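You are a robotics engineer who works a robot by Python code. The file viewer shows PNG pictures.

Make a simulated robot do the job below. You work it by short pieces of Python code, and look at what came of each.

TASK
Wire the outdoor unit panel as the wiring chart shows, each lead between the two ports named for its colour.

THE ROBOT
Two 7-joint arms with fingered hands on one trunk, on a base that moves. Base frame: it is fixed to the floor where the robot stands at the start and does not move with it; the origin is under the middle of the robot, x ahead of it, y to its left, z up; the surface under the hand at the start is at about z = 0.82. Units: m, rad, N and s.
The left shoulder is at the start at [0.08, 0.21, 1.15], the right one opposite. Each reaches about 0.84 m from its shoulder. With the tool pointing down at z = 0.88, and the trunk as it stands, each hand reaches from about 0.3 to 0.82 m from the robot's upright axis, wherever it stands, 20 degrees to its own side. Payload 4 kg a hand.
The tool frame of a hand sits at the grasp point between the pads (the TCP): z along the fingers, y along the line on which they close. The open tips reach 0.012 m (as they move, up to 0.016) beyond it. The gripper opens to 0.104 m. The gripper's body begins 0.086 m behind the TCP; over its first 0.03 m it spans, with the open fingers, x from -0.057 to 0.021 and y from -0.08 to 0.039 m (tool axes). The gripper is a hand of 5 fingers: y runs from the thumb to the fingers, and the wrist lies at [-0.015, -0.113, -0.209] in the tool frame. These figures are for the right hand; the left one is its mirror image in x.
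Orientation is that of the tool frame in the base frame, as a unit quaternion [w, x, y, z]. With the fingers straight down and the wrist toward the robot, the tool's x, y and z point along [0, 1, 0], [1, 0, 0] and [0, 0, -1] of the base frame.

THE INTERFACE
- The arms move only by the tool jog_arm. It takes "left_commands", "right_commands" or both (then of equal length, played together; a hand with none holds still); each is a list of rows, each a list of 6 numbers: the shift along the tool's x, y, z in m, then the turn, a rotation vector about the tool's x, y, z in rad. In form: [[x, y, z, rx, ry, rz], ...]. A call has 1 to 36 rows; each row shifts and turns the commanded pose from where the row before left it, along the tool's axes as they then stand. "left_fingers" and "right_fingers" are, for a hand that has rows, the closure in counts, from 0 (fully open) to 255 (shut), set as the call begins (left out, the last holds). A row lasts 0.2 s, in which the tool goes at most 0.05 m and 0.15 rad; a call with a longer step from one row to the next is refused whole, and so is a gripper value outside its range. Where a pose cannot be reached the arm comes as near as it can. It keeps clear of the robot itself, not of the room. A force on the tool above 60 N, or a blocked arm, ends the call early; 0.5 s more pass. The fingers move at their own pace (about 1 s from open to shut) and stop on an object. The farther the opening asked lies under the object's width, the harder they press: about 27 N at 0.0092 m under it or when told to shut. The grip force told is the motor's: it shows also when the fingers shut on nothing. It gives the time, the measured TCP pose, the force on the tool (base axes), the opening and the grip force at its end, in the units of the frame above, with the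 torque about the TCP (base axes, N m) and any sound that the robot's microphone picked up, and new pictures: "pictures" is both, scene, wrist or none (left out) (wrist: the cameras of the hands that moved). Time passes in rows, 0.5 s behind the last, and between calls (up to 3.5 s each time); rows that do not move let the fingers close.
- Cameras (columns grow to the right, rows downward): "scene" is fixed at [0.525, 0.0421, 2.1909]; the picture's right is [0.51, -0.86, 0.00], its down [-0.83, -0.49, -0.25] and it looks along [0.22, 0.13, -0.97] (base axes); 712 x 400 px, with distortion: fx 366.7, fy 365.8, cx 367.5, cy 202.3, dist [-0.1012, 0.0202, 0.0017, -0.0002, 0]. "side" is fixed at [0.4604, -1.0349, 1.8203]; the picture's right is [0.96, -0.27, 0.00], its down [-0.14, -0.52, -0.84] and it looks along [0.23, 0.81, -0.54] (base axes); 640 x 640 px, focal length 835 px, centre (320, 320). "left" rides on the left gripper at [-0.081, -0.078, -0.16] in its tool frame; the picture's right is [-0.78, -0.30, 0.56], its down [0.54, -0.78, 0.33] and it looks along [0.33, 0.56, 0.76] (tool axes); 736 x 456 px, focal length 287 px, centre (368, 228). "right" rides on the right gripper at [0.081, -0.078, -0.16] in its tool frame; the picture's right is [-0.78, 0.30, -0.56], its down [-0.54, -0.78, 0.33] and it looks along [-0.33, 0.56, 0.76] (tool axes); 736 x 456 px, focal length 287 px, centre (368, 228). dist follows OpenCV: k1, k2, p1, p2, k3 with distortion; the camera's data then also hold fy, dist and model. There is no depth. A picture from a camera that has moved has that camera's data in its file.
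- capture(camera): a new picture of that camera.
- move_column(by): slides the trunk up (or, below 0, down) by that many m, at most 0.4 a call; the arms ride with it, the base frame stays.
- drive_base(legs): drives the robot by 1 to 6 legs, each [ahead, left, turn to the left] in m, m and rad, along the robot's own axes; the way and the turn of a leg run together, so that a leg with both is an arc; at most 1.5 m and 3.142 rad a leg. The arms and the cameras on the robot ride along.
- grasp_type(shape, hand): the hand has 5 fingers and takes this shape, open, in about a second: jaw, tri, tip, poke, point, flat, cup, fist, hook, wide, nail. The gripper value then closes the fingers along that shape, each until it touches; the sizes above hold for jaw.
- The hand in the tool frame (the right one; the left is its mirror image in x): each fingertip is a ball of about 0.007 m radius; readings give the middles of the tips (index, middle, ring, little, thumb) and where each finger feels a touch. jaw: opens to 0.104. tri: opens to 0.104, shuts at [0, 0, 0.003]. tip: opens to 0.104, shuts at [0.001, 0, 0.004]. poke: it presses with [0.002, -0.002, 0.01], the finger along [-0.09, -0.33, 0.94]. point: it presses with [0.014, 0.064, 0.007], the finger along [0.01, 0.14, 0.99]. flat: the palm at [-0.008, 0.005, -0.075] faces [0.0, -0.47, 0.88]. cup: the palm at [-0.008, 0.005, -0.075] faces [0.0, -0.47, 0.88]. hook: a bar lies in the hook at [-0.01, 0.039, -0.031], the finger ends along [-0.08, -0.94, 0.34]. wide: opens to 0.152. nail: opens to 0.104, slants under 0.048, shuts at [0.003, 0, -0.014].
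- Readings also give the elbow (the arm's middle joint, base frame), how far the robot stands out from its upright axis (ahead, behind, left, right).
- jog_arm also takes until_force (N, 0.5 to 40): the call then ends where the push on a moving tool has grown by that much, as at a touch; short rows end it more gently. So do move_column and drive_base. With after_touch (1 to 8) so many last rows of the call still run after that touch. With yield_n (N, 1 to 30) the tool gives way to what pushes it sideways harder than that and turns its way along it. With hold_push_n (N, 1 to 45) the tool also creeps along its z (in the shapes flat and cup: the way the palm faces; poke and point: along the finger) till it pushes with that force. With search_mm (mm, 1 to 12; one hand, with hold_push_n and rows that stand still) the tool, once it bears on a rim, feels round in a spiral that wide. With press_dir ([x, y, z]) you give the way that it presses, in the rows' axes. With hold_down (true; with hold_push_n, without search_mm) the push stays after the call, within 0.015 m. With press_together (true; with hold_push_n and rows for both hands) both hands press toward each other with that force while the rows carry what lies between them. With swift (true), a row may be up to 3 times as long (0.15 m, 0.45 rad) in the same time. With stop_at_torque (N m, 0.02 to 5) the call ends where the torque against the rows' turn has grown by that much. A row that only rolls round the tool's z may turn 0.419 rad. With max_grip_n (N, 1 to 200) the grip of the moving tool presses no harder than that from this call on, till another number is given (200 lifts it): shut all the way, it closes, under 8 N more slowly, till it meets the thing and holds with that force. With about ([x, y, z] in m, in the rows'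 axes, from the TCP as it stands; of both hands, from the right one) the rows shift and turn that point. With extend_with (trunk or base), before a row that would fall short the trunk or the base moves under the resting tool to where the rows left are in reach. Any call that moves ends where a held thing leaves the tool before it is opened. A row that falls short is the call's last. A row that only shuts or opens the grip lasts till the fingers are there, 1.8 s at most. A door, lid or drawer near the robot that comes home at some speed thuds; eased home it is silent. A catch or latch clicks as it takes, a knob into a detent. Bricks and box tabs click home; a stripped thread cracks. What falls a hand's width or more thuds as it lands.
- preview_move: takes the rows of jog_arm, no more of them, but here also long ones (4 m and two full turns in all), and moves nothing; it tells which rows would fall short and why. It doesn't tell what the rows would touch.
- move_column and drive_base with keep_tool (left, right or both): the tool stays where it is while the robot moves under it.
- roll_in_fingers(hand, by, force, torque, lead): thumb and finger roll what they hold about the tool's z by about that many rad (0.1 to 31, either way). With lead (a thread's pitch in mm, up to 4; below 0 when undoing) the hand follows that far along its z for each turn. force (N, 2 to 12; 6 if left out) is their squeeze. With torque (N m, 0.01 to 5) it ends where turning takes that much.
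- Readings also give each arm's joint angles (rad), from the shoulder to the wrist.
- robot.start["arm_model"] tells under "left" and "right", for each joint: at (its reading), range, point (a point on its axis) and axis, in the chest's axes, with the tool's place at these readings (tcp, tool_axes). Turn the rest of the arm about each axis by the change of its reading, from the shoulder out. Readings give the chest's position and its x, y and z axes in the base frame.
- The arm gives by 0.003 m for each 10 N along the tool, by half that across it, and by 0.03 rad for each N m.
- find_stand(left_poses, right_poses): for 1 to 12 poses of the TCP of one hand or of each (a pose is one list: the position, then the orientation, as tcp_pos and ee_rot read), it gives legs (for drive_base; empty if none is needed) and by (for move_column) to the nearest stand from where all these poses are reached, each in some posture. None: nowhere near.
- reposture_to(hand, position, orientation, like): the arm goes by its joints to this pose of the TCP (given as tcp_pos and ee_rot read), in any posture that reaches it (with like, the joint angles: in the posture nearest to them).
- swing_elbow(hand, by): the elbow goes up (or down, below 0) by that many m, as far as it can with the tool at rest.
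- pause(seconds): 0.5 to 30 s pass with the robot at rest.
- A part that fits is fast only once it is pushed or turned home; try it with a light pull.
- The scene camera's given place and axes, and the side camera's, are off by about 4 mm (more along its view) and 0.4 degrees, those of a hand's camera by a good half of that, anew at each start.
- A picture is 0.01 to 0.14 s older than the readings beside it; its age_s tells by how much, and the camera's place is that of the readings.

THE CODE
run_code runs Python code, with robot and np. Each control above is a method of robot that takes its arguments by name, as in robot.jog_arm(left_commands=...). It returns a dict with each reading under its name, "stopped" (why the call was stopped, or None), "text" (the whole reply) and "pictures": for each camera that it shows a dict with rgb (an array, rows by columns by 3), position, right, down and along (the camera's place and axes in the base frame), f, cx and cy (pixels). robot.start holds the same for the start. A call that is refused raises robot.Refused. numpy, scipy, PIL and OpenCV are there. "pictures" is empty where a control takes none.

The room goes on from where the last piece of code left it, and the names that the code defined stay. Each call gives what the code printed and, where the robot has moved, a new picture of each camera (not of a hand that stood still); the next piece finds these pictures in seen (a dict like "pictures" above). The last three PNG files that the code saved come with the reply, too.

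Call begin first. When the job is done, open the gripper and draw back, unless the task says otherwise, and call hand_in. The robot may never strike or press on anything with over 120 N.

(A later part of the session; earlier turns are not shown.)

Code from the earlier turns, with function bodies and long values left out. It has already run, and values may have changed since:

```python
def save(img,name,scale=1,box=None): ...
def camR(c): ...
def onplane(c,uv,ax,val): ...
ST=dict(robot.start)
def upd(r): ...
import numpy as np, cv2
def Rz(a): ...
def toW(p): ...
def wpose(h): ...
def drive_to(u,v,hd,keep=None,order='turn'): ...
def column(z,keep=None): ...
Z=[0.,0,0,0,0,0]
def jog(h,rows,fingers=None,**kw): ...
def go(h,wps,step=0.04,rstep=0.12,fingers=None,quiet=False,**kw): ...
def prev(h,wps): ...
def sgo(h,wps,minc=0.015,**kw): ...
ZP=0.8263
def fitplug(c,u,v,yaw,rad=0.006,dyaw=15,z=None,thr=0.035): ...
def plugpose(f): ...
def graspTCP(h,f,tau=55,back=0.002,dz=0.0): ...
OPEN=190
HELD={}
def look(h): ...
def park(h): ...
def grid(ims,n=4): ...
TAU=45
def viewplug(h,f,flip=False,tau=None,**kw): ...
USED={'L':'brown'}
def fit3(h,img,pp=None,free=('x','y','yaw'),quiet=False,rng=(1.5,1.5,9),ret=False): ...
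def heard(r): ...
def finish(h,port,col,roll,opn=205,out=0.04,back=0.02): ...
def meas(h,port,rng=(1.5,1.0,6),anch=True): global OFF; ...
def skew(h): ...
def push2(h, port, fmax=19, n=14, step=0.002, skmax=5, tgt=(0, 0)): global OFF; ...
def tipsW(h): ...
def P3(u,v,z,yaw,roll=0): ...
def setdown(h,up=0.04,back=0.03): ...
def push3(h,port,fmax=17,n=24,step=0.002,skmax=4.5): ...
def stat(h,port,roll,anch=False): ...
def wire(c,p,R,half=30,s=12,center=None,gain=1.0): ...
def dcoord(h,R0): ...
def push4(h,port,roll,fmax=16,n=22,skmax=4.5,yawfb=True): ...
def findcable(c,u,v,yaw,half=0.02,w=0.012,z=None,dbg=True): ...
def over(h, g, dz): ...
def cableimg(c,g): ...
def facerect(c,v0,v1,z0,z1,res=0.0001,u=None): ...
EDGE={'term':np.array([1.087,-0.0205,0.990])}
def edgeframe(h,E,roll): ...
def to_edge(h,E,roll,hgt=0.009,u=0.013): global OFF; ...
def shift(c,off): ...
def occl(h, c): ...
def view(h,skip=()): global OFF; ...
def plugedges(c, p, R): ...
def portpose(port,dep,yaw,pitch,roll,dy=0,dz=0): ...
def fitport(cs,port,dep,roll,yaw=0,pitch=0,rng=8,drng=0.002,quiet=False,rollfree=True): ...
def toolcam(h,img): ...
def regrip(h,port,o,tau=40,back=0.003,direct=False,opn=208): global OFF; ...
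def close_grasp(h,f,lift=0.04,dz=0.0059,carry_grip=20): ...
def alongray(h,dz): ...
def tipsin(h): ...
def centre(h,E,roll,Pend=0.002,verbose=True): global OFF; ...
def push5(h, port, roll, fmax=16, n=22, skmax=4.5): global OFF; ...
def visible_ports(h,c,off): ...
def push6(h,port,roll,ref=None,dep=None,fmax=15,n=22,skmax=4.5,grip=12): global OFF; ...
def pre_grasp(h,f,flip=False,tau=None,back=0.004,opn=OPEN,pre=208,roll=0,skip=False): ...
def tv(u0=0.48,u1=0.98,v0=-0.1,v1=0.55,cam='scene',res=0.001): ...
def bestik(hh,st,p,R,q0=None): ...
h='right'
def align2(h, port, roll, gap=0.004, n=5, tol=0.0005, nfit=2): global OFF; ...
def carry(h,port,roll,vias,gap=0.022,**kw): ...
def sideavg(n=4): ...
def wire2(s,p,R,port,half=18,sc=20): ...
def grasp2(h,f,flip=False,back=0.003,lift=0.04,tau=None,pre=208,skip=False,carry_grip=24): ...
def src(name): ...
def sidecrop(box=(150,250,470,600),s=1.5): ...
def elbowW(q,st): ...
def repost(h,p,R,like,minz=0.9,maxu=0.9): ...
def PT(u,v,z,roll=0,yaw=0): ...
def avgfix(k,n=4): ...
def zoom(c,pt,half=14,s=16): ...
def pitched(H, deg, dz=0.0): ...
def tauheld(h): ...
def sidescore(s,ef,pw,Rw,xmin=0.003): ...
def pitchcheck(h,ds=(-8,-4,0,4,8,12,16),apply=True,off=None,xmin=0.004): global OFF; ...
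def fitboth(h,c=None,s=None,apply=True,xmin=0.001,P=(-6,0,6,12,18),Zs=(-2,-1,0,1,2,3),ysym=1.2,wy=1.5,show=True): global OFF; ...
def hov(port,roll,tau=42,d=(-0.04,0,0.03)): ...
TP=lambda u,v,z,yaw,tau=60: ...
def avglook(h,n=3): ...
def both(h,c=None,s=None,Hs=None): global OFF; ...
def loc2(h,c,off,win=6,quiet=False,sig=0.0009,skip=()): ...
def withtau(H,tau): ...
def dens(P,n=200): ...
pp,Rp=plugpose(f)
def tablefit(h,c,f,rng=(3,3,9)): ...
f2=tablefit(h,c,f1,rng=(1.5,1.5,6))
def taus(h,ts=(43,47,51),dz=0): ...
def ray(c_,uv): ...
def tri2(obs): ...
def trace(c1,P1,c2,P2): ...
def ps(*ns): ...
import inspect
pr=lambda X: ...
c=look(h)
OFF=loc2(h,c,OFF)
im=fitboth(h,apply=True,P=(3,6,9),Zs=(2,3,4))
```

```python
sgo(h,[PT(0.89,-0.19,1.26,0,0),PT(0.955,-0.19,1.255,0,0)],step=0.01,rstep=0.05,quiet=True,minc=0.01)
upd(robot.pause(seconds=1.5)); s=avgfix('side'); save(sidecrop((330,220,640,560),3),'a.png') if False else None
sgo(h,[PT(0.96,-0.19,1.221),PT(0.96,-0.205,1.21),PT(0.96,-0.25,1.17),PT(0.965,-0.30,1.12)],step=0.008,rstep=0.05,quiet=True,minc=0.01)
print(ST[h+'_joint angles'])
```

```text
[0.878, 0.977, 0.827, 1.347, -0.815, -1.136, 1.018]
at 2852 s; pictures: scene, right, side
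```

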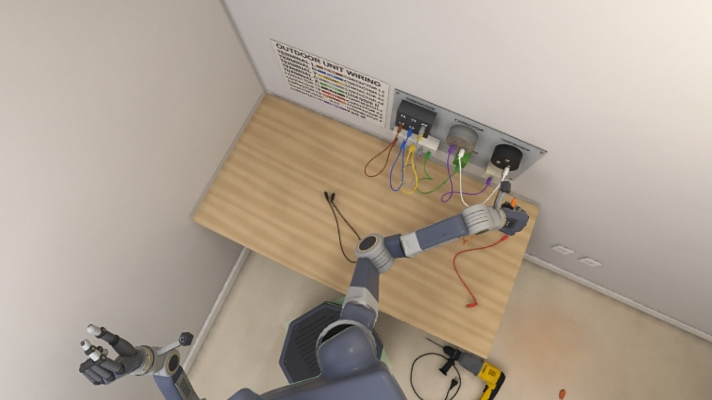

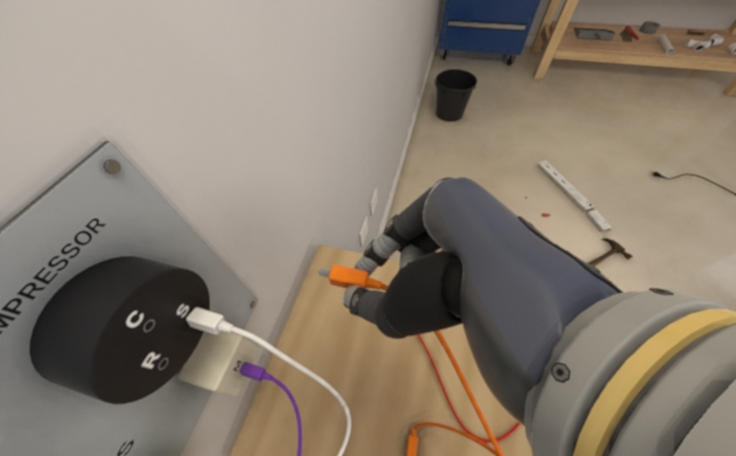

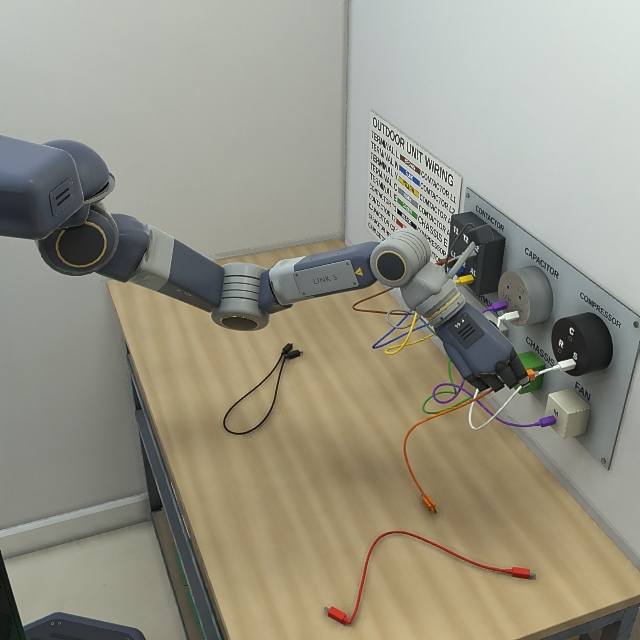

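```python
s=avgfix('side'); c=look(h)
a=cv2.resize(s['rgb'][440:560,370:490],None,fx=5,fy=5,interpolation=cv2.INTER_CUBIC); b=cv2.resize(c['rgb'][336:456,380:500],None,fx=5,fy=5,interpolation=cv2.INTER_CUBIC)
save(np.hstack([a,b]).astype(np.uint8),'a.png'); print(onplane(s,(429,503),2,ZP),onplane(c,(412,445),2,ZP))
```

```text
Traceback (most recent call last):
  File "code314", line 3, in <module>
    save(np.hstack([a,b]).astype(np.uint8),'a.png'); print(onplane(s,(429,503),2,ZP),onplane(c,(412,445),2,ZP))
                                                           ~~~~~~~^^^^^^^^^^^^^^^^^^
  File "code2", line 23, in onplane
    o,d=ray(c,uv); return o+d*(val-o[ax])/d[ax]
    ^^^
ValueError: too many values to unpack (expected 2)
at 2853 s; pictures: scene, side, a.png
```

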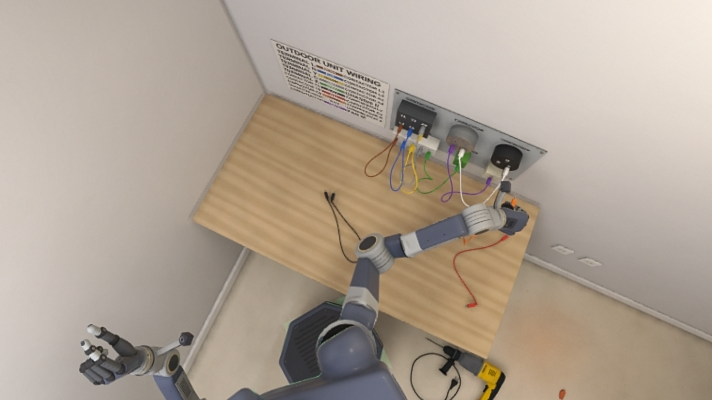

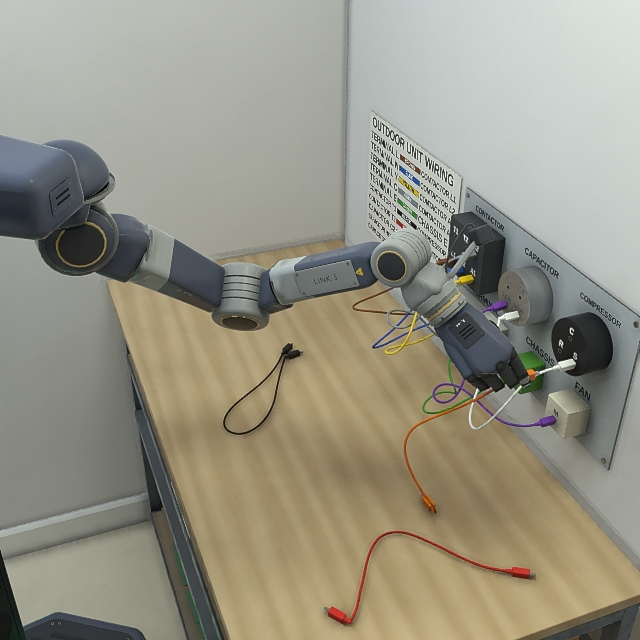

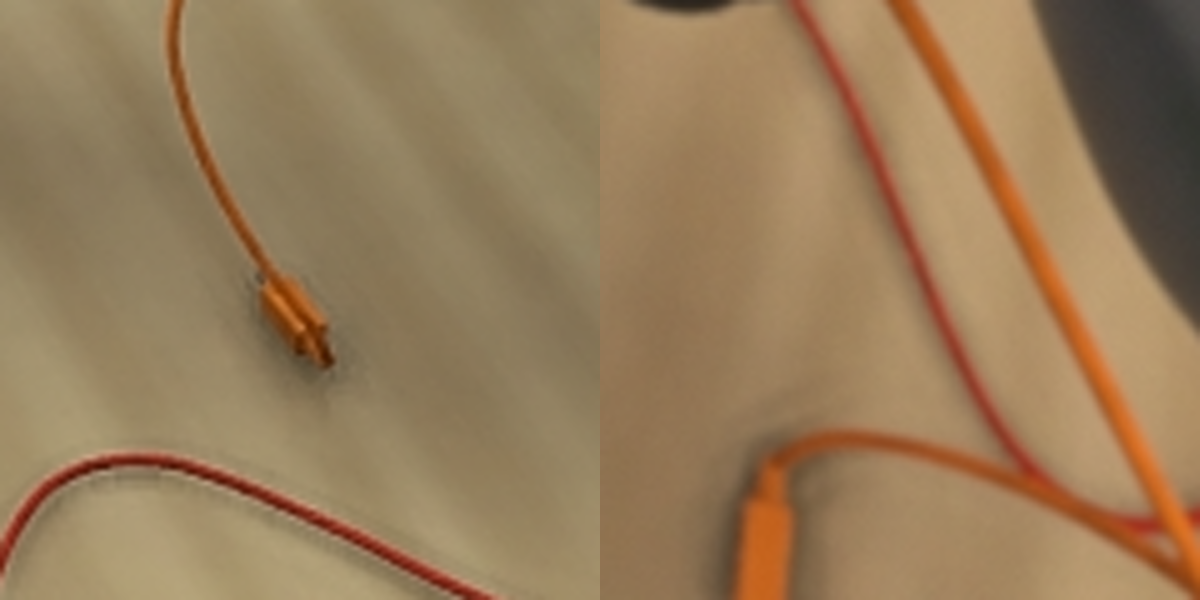

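```python
column(1.29,keep=h)
carry(h,'cR',-20,[((1.0,-0.25,1.125),-5,0),((1.03,-0.217,1.10),-15,0)],gap=0.022)
im=align2(h,'cR',-20); save(im,'a.png')
```

```text
q [0.754, 0.902, 0.6, 1.061, -1.304, -0.962, 1.585] elbow [0.62 0.04 1.09]
off [-2.3 -1.5  1.3] sd [0.2 0.1 0.3] rot [-0.11 -0.06 -0.16] C2:0.93/0.0 M:0.87/0.6 cC:0.97/0.1 cR:0.99/0.1 cS:0.98/0.1
 fits differ by 0.1 deg, moved 2.2 deg [[-7.9, -9.4, -1.9], [-7.8, 11.9, -0.7]]
 align [-3.9  1.2 -0.6] ang 0.6
 align [-3.7 -0.6  0.4] ang 0.6
 align [-4.1 -0.5 -1. ] ang 0.6
 align [-4.  -0.6 -1.2] ang 0.6
 align [-4.2  0.   0.7] ang 0.6
at 2865 s; pictures: scene, right, left, side, a.png
```

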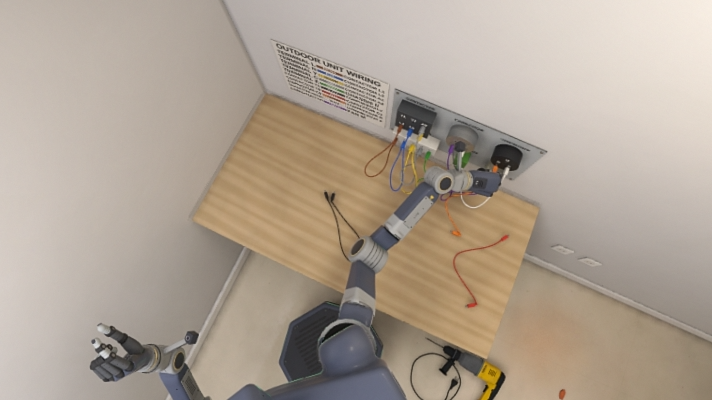

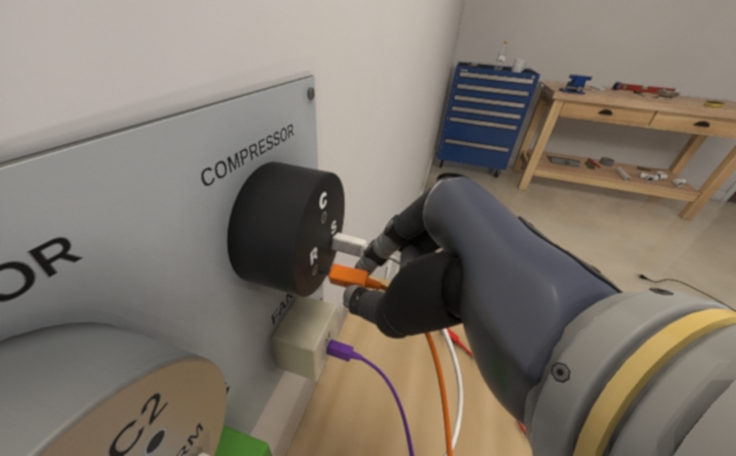

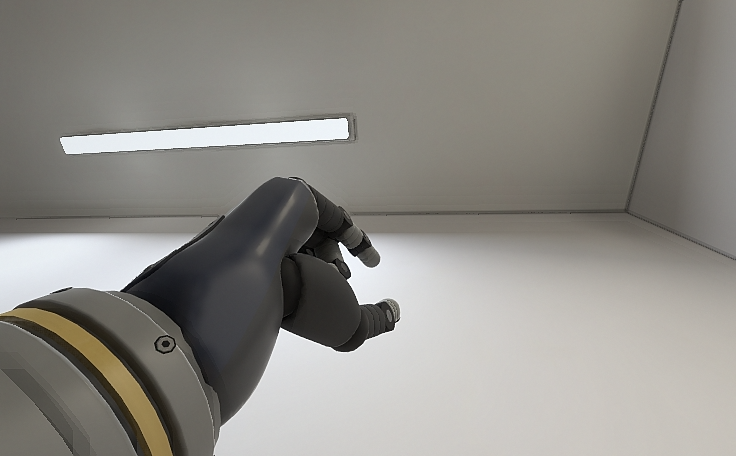

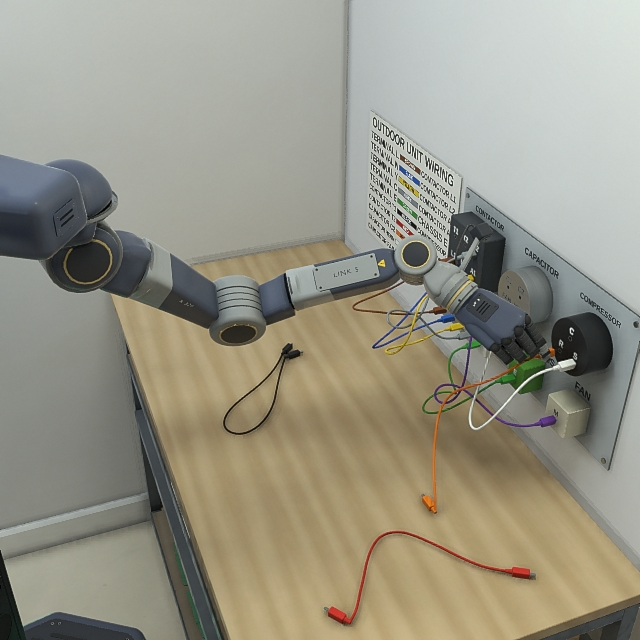

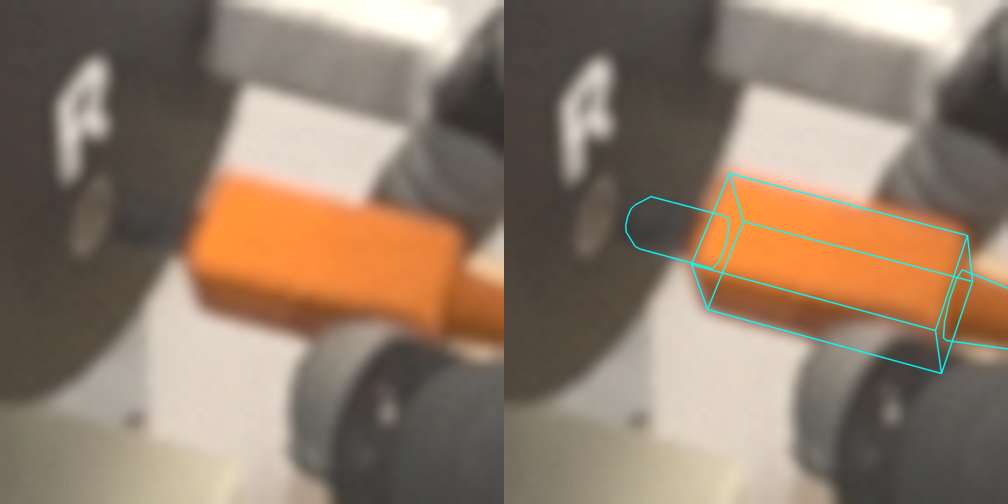

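```python
save(both(h),'a.png')
```

```text
at 2866 s; pictures: scene, side, a.png
```

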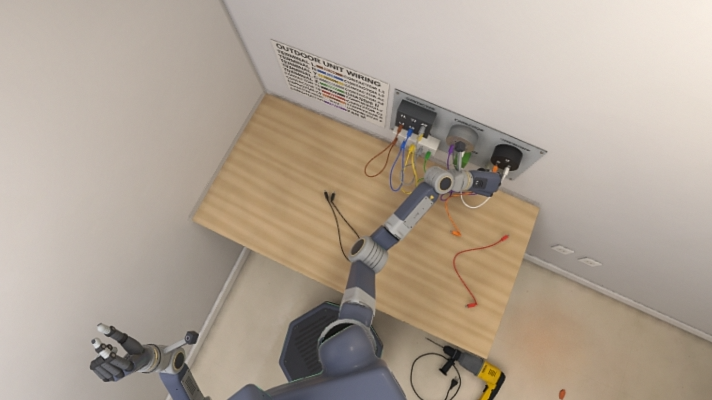

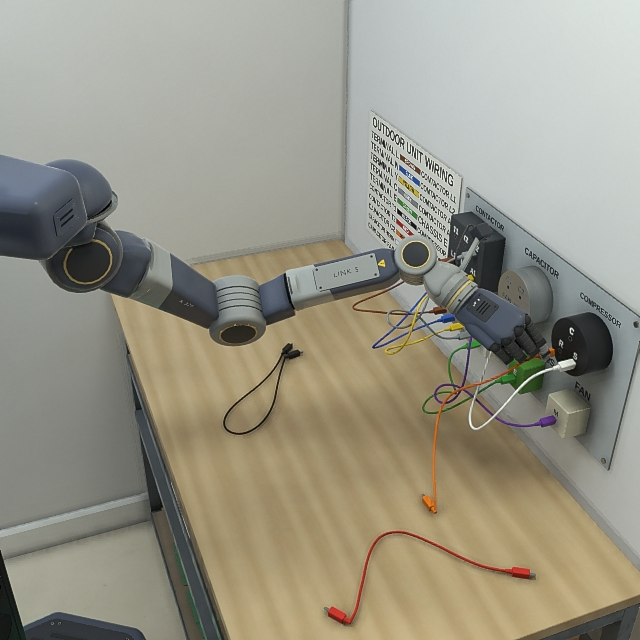

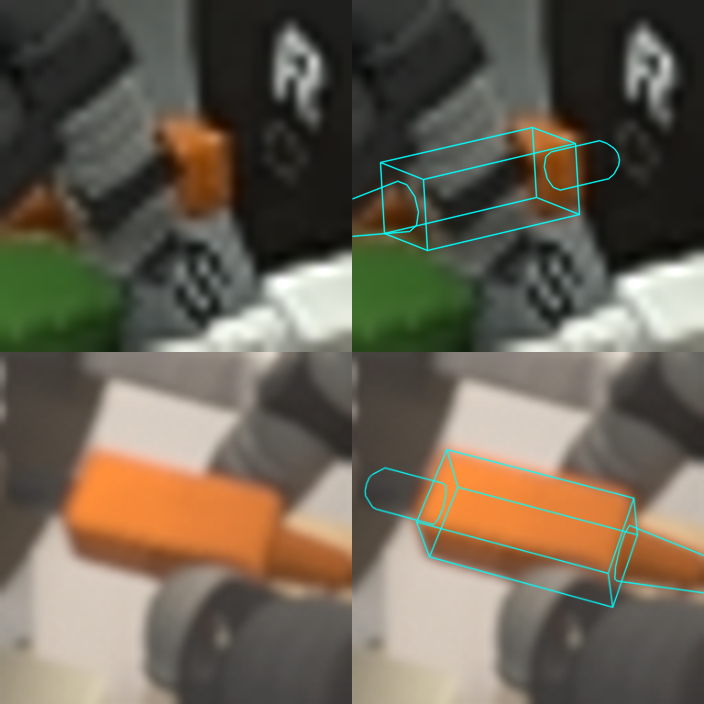

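```python
sn,ims=push7(h,'cR',-20); print(sn); save(grid(ims[-12:],4) if len(ims)>0 else c['rgb'],'a.png')
```

```text
dep -4.7 tip [-0.6  0.2] e [-0.3  0.4] F [ 0.3 -0.2  0.2] g5 sk0.0 
 dep -2.5 tip [-0.1  0.8] e [0.3 1.1] F [ 0.1  0.3 -0.1] g6 sk0.0 
 dep -1.2 tip [0.  0.6] e [0.4 0.9] F [ 0.4  0.2 -0.3] g6 sk0.0 
 dep -0.6 tip [-0.1 -0.2] e [0.4 0.1] F [-0.  -0.4 -0.4] g5 sk0.0 
 dep 0.8 n img 0.3 pinch 0.8 e [ 0.5 -0.2] F [-1.8 -0.4 -0.3] g7 sk1.3 
 dep 1.7 n img 0.2 pinch -0.2 e [0.2 0.3] F [-2.3 -0.4  0.1] g12 sk1.3 
 dep 2.3 n img -0.3 pinch -0.8 e [-0.6 -0. ] F [-3.6 -0.9 -1. ] g12 sk1.3 
 dep 3.8 n img 0.7 pinch 0.1 e [ 0.4 -0.2] F [-5.3 -1.  -0.6] g12 sk1.3 
 dep 4.3 n img -0.1 pinch -0.8 e [-0.4  0. ] F [-7.6 -1.  -0.5] g12 sk1.3 
 dep 5.0 n img -0.6 pinch -1.2 e [-0.6  0.8] F [-10.   -0.6  -0.8] g12 sk1.3 
 dep 5.3 n img -0.3 pinch -0.9 e [-0.7 -0.3] F [-10.7  -0.5  -0.9] g12 sk1.3 
 dep 9.2 n img 0.9 pinch 0.2 e [ 0.5 -0.4] F [-9.  -0.  -0.6] g12 sk0.9 ['heard: snap']
True
at 2882 s; pictures: scene, right, side, a.png
```

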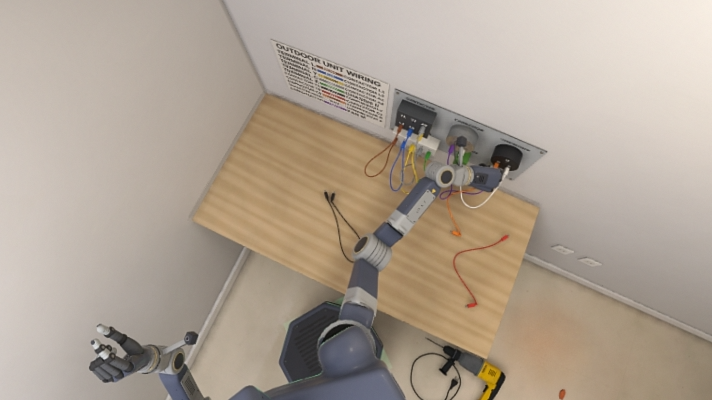

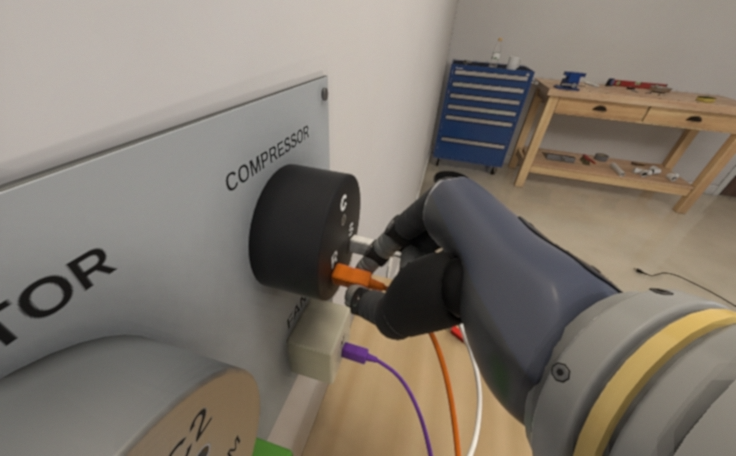

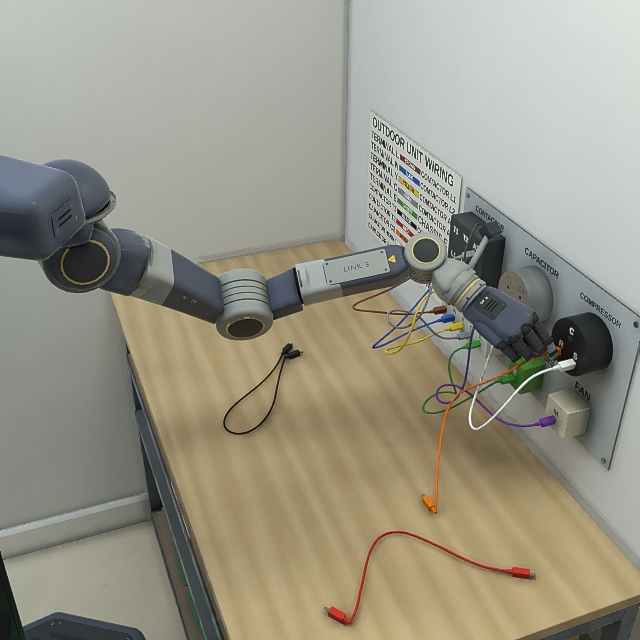

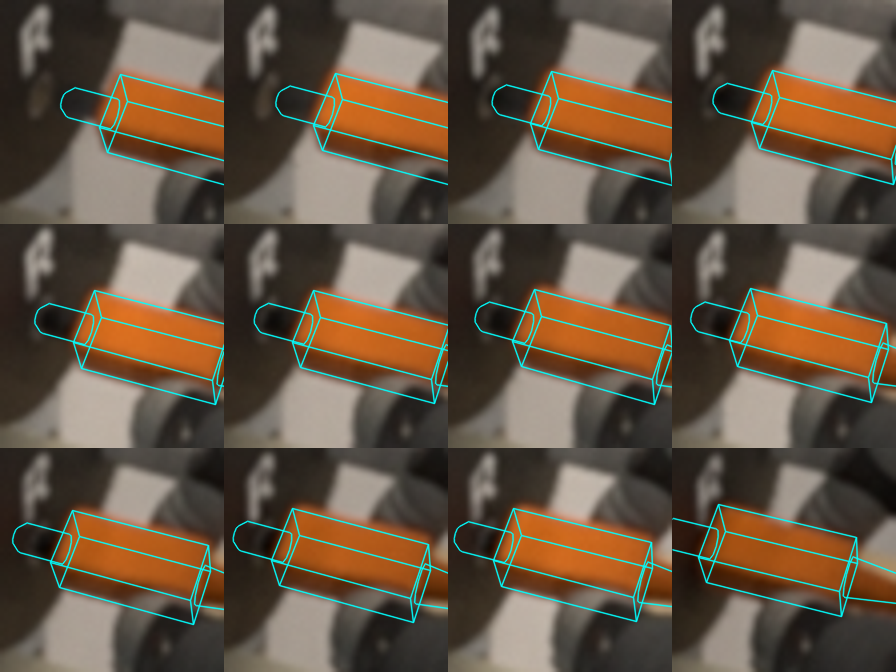

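```python
im=finish(h,'cR','orange',-20,opn=210,out=0.03,back=0.02); save(im,'a.png'); print(USED)
p,R=wpose(h); sgo(h,[(p+[-0.05,0,0.04],R)],step=0.01,quiet=True,minc=0.005)
```

```text
seat F [-10.8  -0.8  -1. ] []
 pull F [ 3.  -0.1 -0.1] moved -1.7
{'L': 'brown', 'L1': 'brown', 'N': 'blue', 'L2': 'blue', 'Y': 'yellow', 'A1': 'yellow', 'C': 'grey', 'A2': 'grey', 'E': 'green', 'chE': 'green', 'M': 'purple', 'FAN': 'purple', 'cS': 'white', 'HERM': 'white', 'cR': 'orange'}
at 2898 s; pictures: scene, right, side, a.png
```

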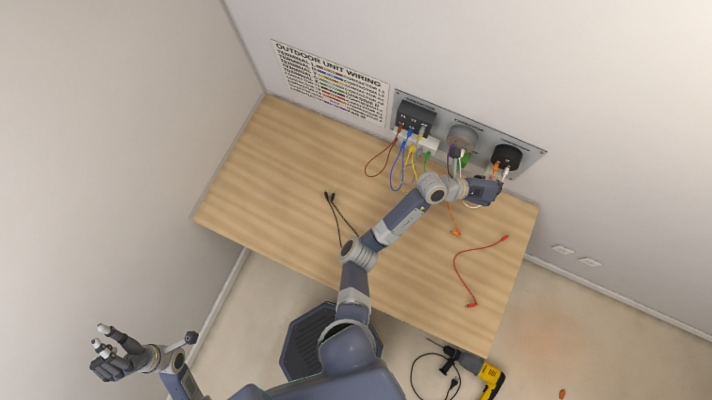

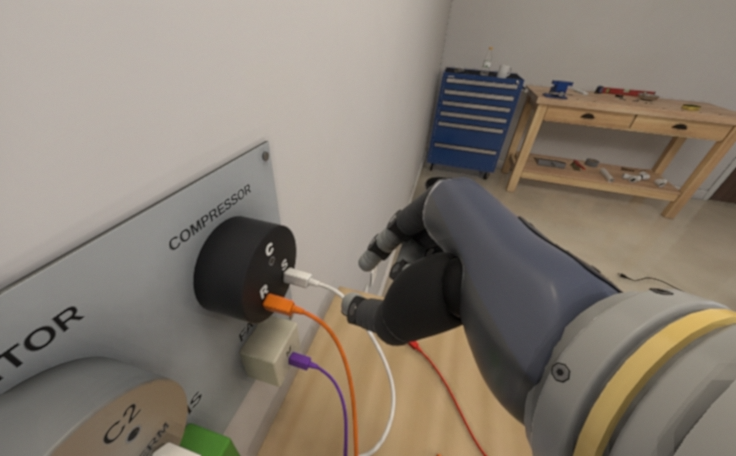

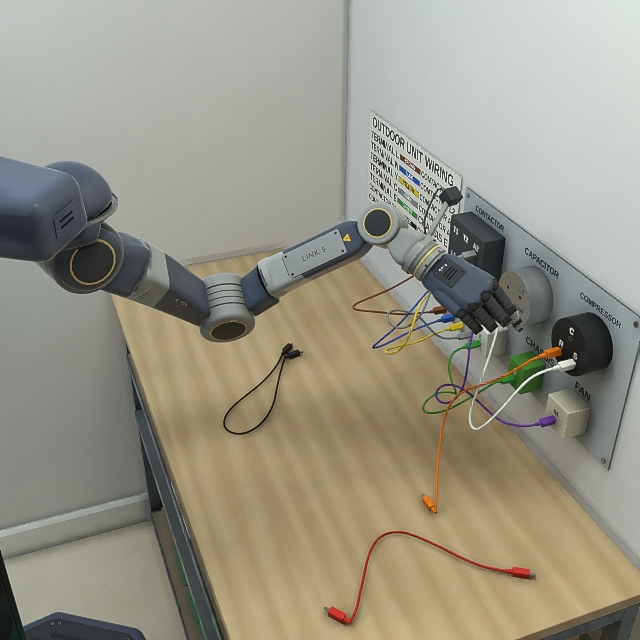

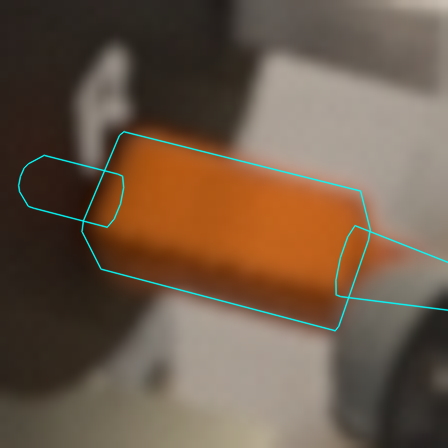

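```python
sgo(h,[TP(0.88,-0.2,1.15,0,55),TP(0.78,-0.22,1.03,30,55)],step=0.02,rstep=0.08,quiet=True,fingers=OPEN); print(ST[h+'_joint angles'])
c=look(h); save(c['rgb'],'a.png',2)
```

```text
[0.691, 0.426, 1.173, 2.03, 0.066, -1.452, 0.257]
at 2903 s; pictures: scene, right, side, a.png
```

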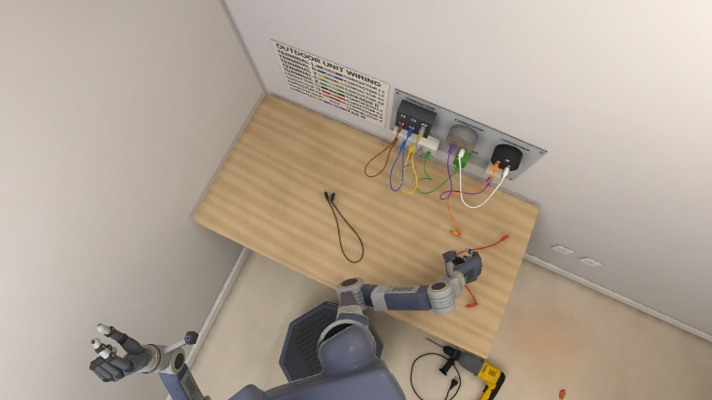

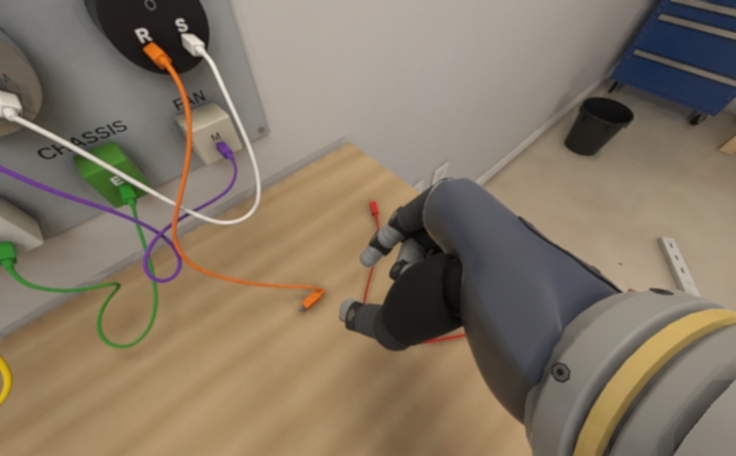

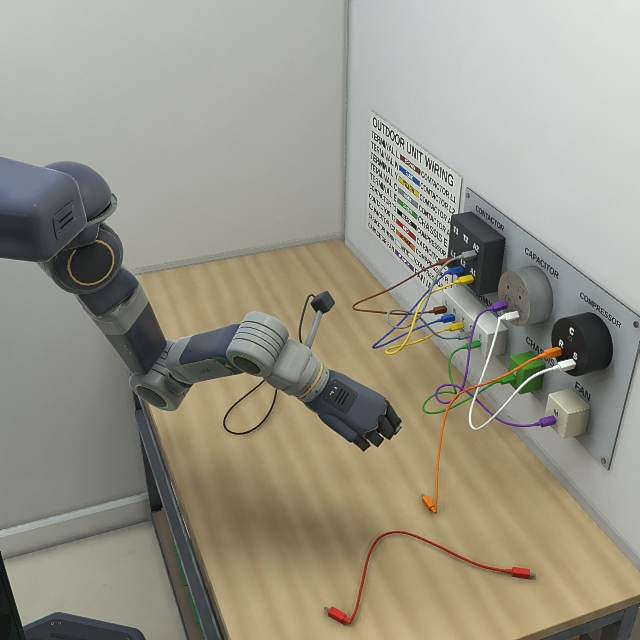

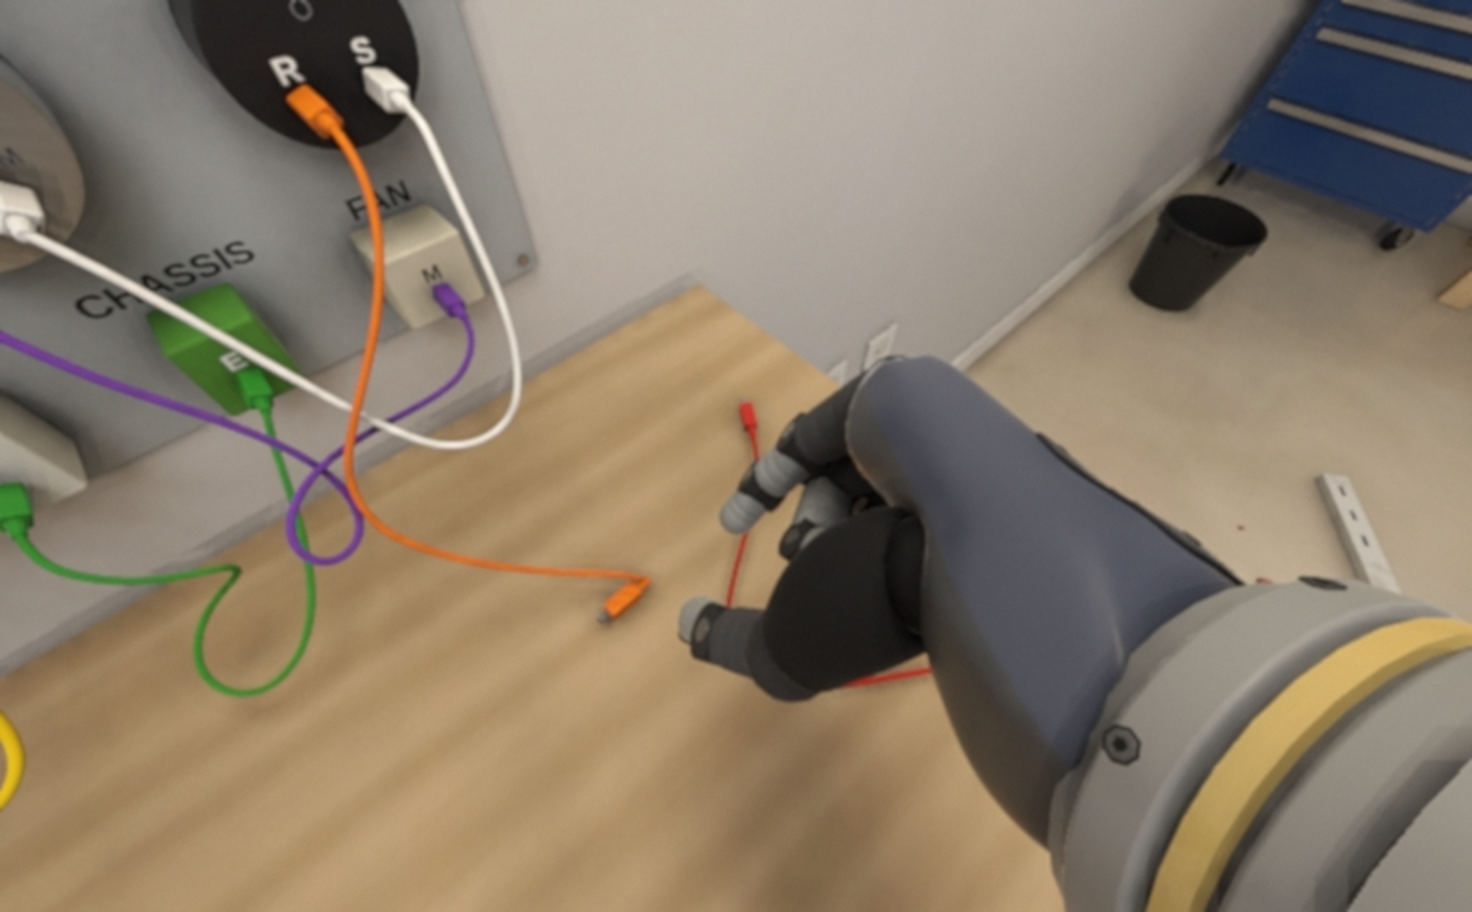

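```python
s=avgfix('side')
P1=[(324,290),(312,288),(300,287),(285,286),(270,285),(240,282),(210,275),(190,263),(178,247),(174,230),(178,205),(185,170),(189,140),(187,100),(178,78)]
P2=[(436.5,513),(436,500),(436,480),(437,460),(439,440),(442,420),(448,404),(460,393),(480,385),(500,377),(520,366),(540,356)]
T=trace(c,P1,s,P2); print(np.round(T,3) if T is not None else None)
print(onplane(c,(312,300),2,ZP),onplane(c,(302,310),2,ZP),onplane(c,(323,291),2,ZP))
```

```text
2.3 [ 0.881 -0.238  0.823] | 0.2 [ 0.888 -0.224  0.836] | 0.4 [ 0.894 -0.211  0.848] | 0.1 [ 0.901 -0.196  0.863] | 0.2 [ 0.909 -0.182  0.874] | 0.0 [ 0.924 -0.157  0.896] | 0.3 [ 0.938 -0.137  0.92 ] | 0.9 [ 0.949 -0.13   0.942] | 0.2 [ 0.961 -0.13   0.959] | 0.5 [ 0.968 -0.138  0.974] | 0.1 [ 0.976 -0.154  0.993] | 0.8 [ 0.985 -0.178  1.018] | 0.1 [ 0.996 -0.196  1.038] | 0.3 [ 1.013 -0.214  1.063] | 0.1 [ 1.031 -0.219  1.075] | 
None
Traceback (most recent call last):
  File "code320", line 5, in <module>
    print(onplane(c,(312,300),2,ZP),onplane(c,(302,310),2,ZP),onplane(c,(323,291),2,ZP))
          ~~~~~~~^^^^^^^^^^^^^^^^^^
  File "code2", line 23, in onplane
    o,d=ray(c,uv); return o+d*(val-o[ax])/d[ax]
    ^^^
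ValueError: too many values to unpack (expected 2)
at 2903 s; pictures: none, as the robot has not moved
```

```python
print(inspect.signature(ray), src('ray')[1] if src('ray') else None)
def onpl(c,uv,z=ZP):
    d=camR(c).T@np.array([(uv[0]-c['cx'])/c['f'],(uv[1]-c['cy'])/c['f'],1.0]); o=np.array(c['position']); return o+d*(z-o[2])/d[2]
a,b,m=onpl(c,(302,310)),onpl(c,(323,291)),onpl(c,(312,300)); print(a,b,m,np.degrees(np.arctan2(*(a-b)[[1,0]])))
f=tuple(round(float(x),4) for x in fitplug(c,m[0],m[1],np.degrees(np.arctan2(*(a-b)[[1,0]])))); print(f)
save(wire(c,*plugpose(f),half=30,s=8),'a.png')
```

```text
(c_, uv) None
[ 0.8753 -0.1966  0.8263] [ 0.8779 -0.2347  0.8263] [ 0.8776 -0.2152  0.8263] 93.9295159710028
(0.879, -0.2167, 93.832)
at 2903 s; pictures: a.png
```

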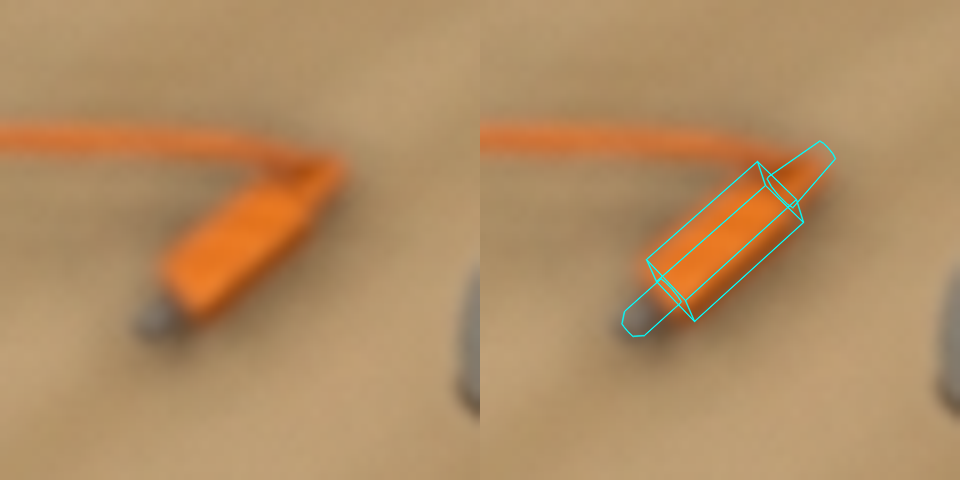

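```python
column(1.25,keep=h)
g=f; p,R=graspTCP(h,g,TAU)
sgo(h,[(p+[-0.02,0,0.11]-Rz(np.radians(g[2]))@[0.06,0,0],R)],step=0.02,rstep=0.08,quiet=True,fingers=OPEN)
f,c=viewplug(h,f); print(ST[h+'_joint angles'],toW(ST[h+'_elbow']))
f2=tablefit(h,c,f); print(f2)
save(wire(c,*plugpose(f),half=40,s=6),'a.png')
jog(h,[Z]*3,fingers=205); pp,Rp=plugpose(f); print(((tipsW(h)-pp)@Rp*1000).round(1))
```

```text
Traceback (most recent call last):
  File "code322", line 4, in <module>
    f,c=viewplug(h,f); print(ST[h+'_joint angles'],toW(ST[h+'_elbow']))
        ~~~~~~~~^^^^^
Exception: right hand would fall short: row 1 (row 1: joint 4 at its end (1 is at the shoulder); short by 0.008 m and 0.0 rad; the last pose is in reach with the trunk moved by -0.05 m; with extend_with the robot looks for a place from which the rows are in reach)
at 2908 s; pictures: scene, right, left, side
```

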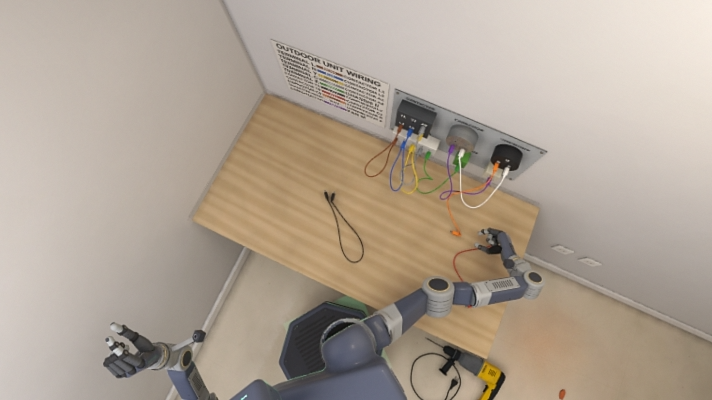

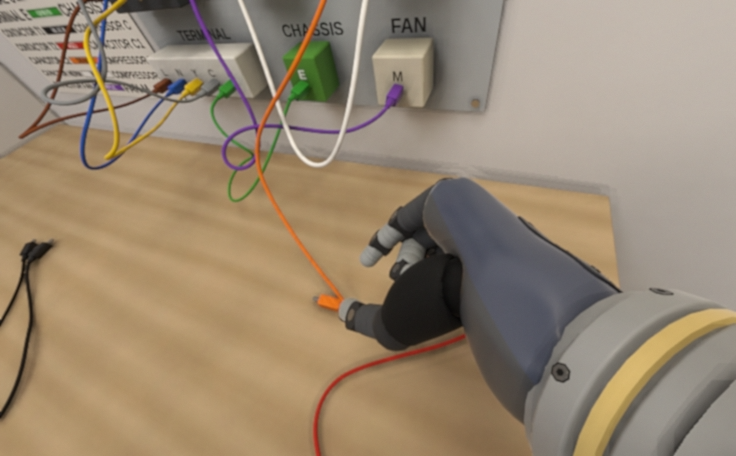

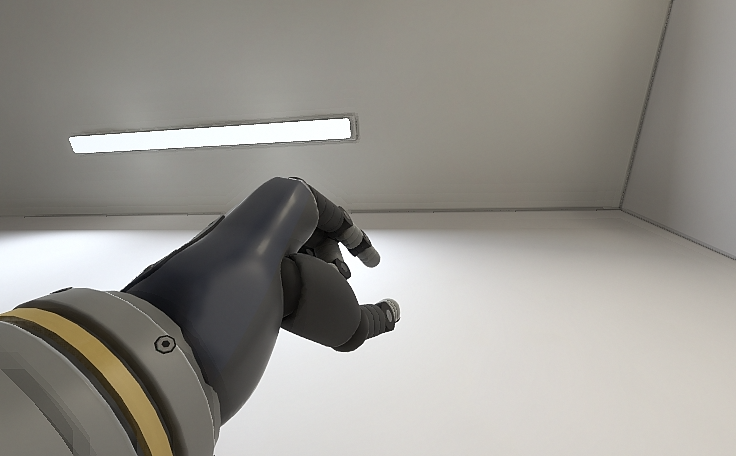

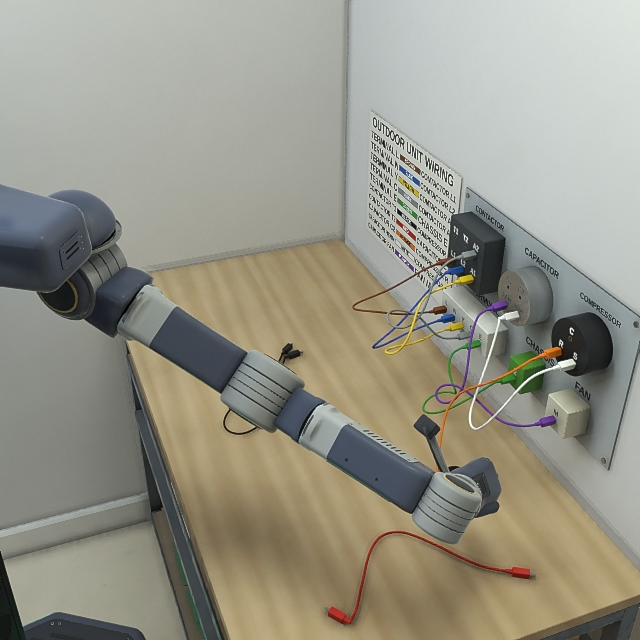

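```python
drive_to(0.19,-0.06,55,keep=h); print(ST[h+'_joint angles'],toW(ST[h+'_elbow']))
f,c=viewplug(h,f); print(ST[h+'_joint angles'],toW(ST[h+'_elbow']))
f2=tablefit(h,c,f); print(f2)
save(wire(c,*plugpose(f),half=40,s=6),'a.png')
jog(h,[Z]*3,fingers=205); pp,Rp=plugpose(f); print(((tipsW(h)-pp)@Rp*1000).round(1))
```

```text
stand [ 0.187 -0.054 55.376  1.25 ] None
[1.347, 0.885, 0.853, 0.937, 0.337, -1.827, -0.677] [ 0.6193 -0.1826  1.047 ]
plug (0.8813, -0.2162, 94.9315)
[1.367, 0.859, 0.848, 0.745, 0.34, -1.648, -0.768] [ 0.6143 -0.1819  1.0439]
fit3 {'x': 0.0, 'y': -0.0, 'yaw': 0.2} score 0.98 n=92
(0.8811930030643842, -0.2148421939477212, 93.24641341710304)
[[ -47.3  -16.4   50.4]
 [ -89.3    4.5   80. ]
 [-106.2    8.8   74.3]
 [-119.8   10.    71.7]
 [ -46.6   18.4   52.2]]
at 2913 s; pictures: scene, right, left, side, a.png
```

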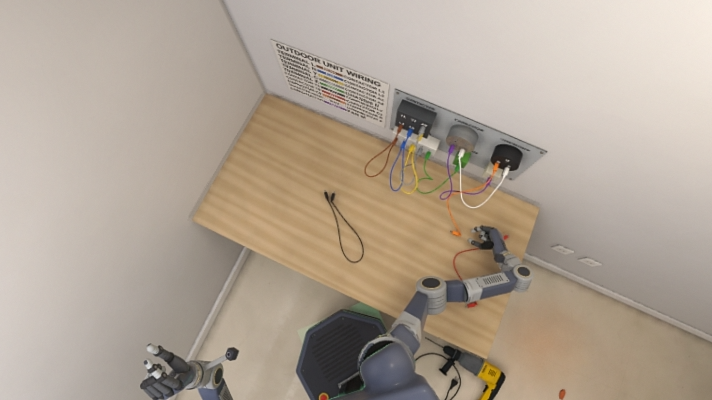

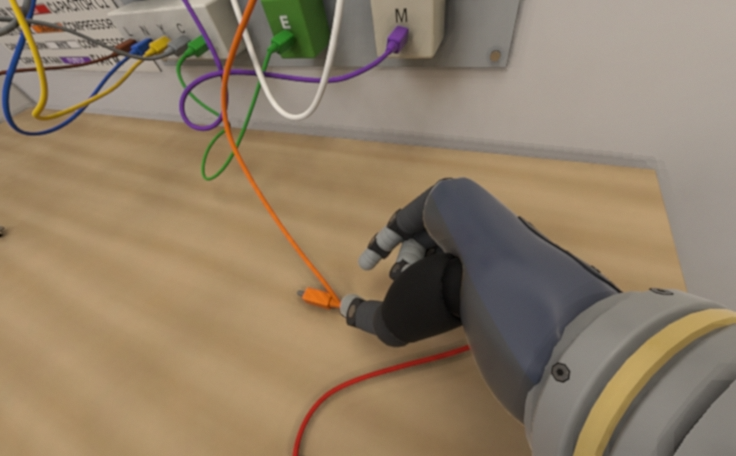

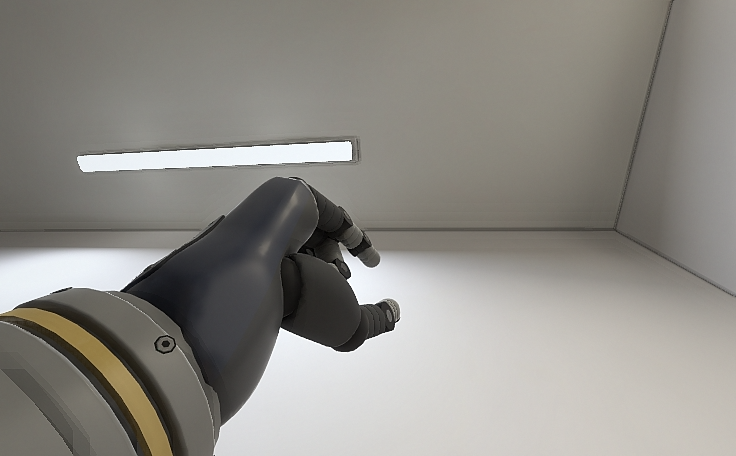

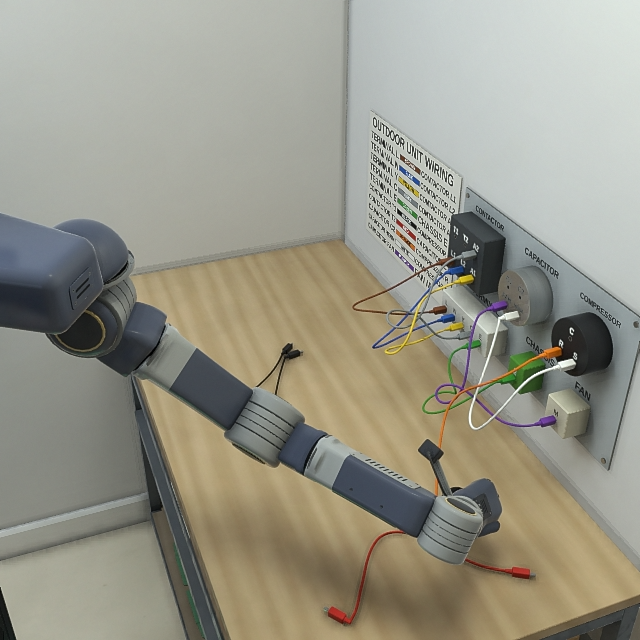

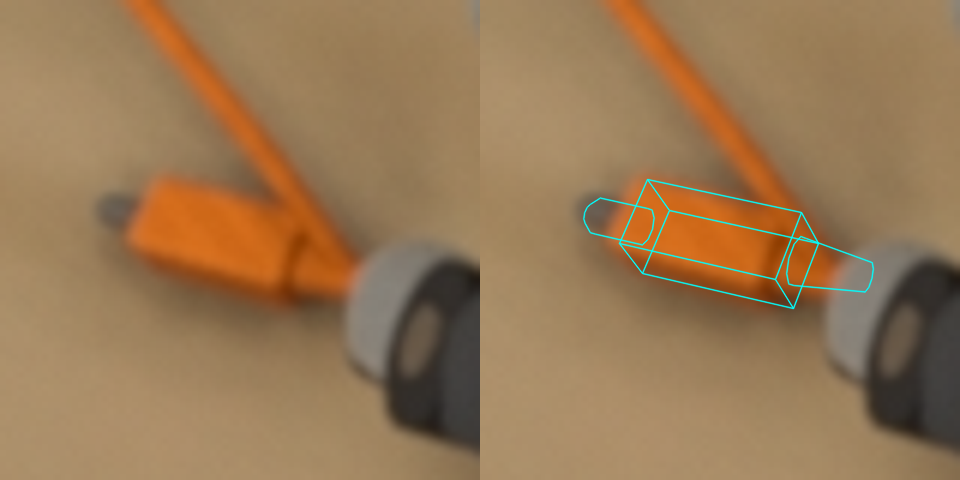

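```python
f=tuple(float(x) for x in f2)
def idxto(h,f,pts,step=0.003,**kw):
    pp,Rp=plugpose(f); p0,R0=graspTCP(h,f,TAU); ti=np.array(ST[h+'_fingertips'][0])
    w=[(pp+Rp@(np.array(q)/1000)-R0@ti,R0) for q in pts]
    t=prev(h,w)['text']
    if not t.startswith('every'): raise Exception(t.split(chr(10))[0])
    r=go(h,w,step=step,quiet=True,until_force=3,**kw); print(((tipsW(h)[[0,4]]-pp)@Rp*1000).round(1).tolist(),toW(ST[h+'_wrist_force']).round(1),r['stopped'])
    c=look(h); return c,wire(c,pp,Rp,half=50,s=4,gain=1.1)
ims=[]
c,im=idxto(h,f,[(-20,4,45),(5,4,35),(5,3,18)],step=0.005); ims.append(im)
c,im=idxto(h,f,[(5,-8,16)],step=0.002); ims.append(im)
c,im=idxto(h,f,[(5,-16,14)],step=0.002); ims.append(im)
save(np.vstack(ims),'a.png')
```

```text
[[5.1, 5.6, 19.1], [5.1, 40.5, 20.9]] [-0.4 -0.8 -0.1] None
[[6.0, -8.4, 16.1], [6.0, 26.4, 17.9]] [ 0.5 -0.2  0.7] None
[[6.4, -15.5, 14.4], [6.4, 19.5, 15.3]] [-0.4  1.1  0.3] None
at 2922 s; pictures: scene, right, side, a.png
```

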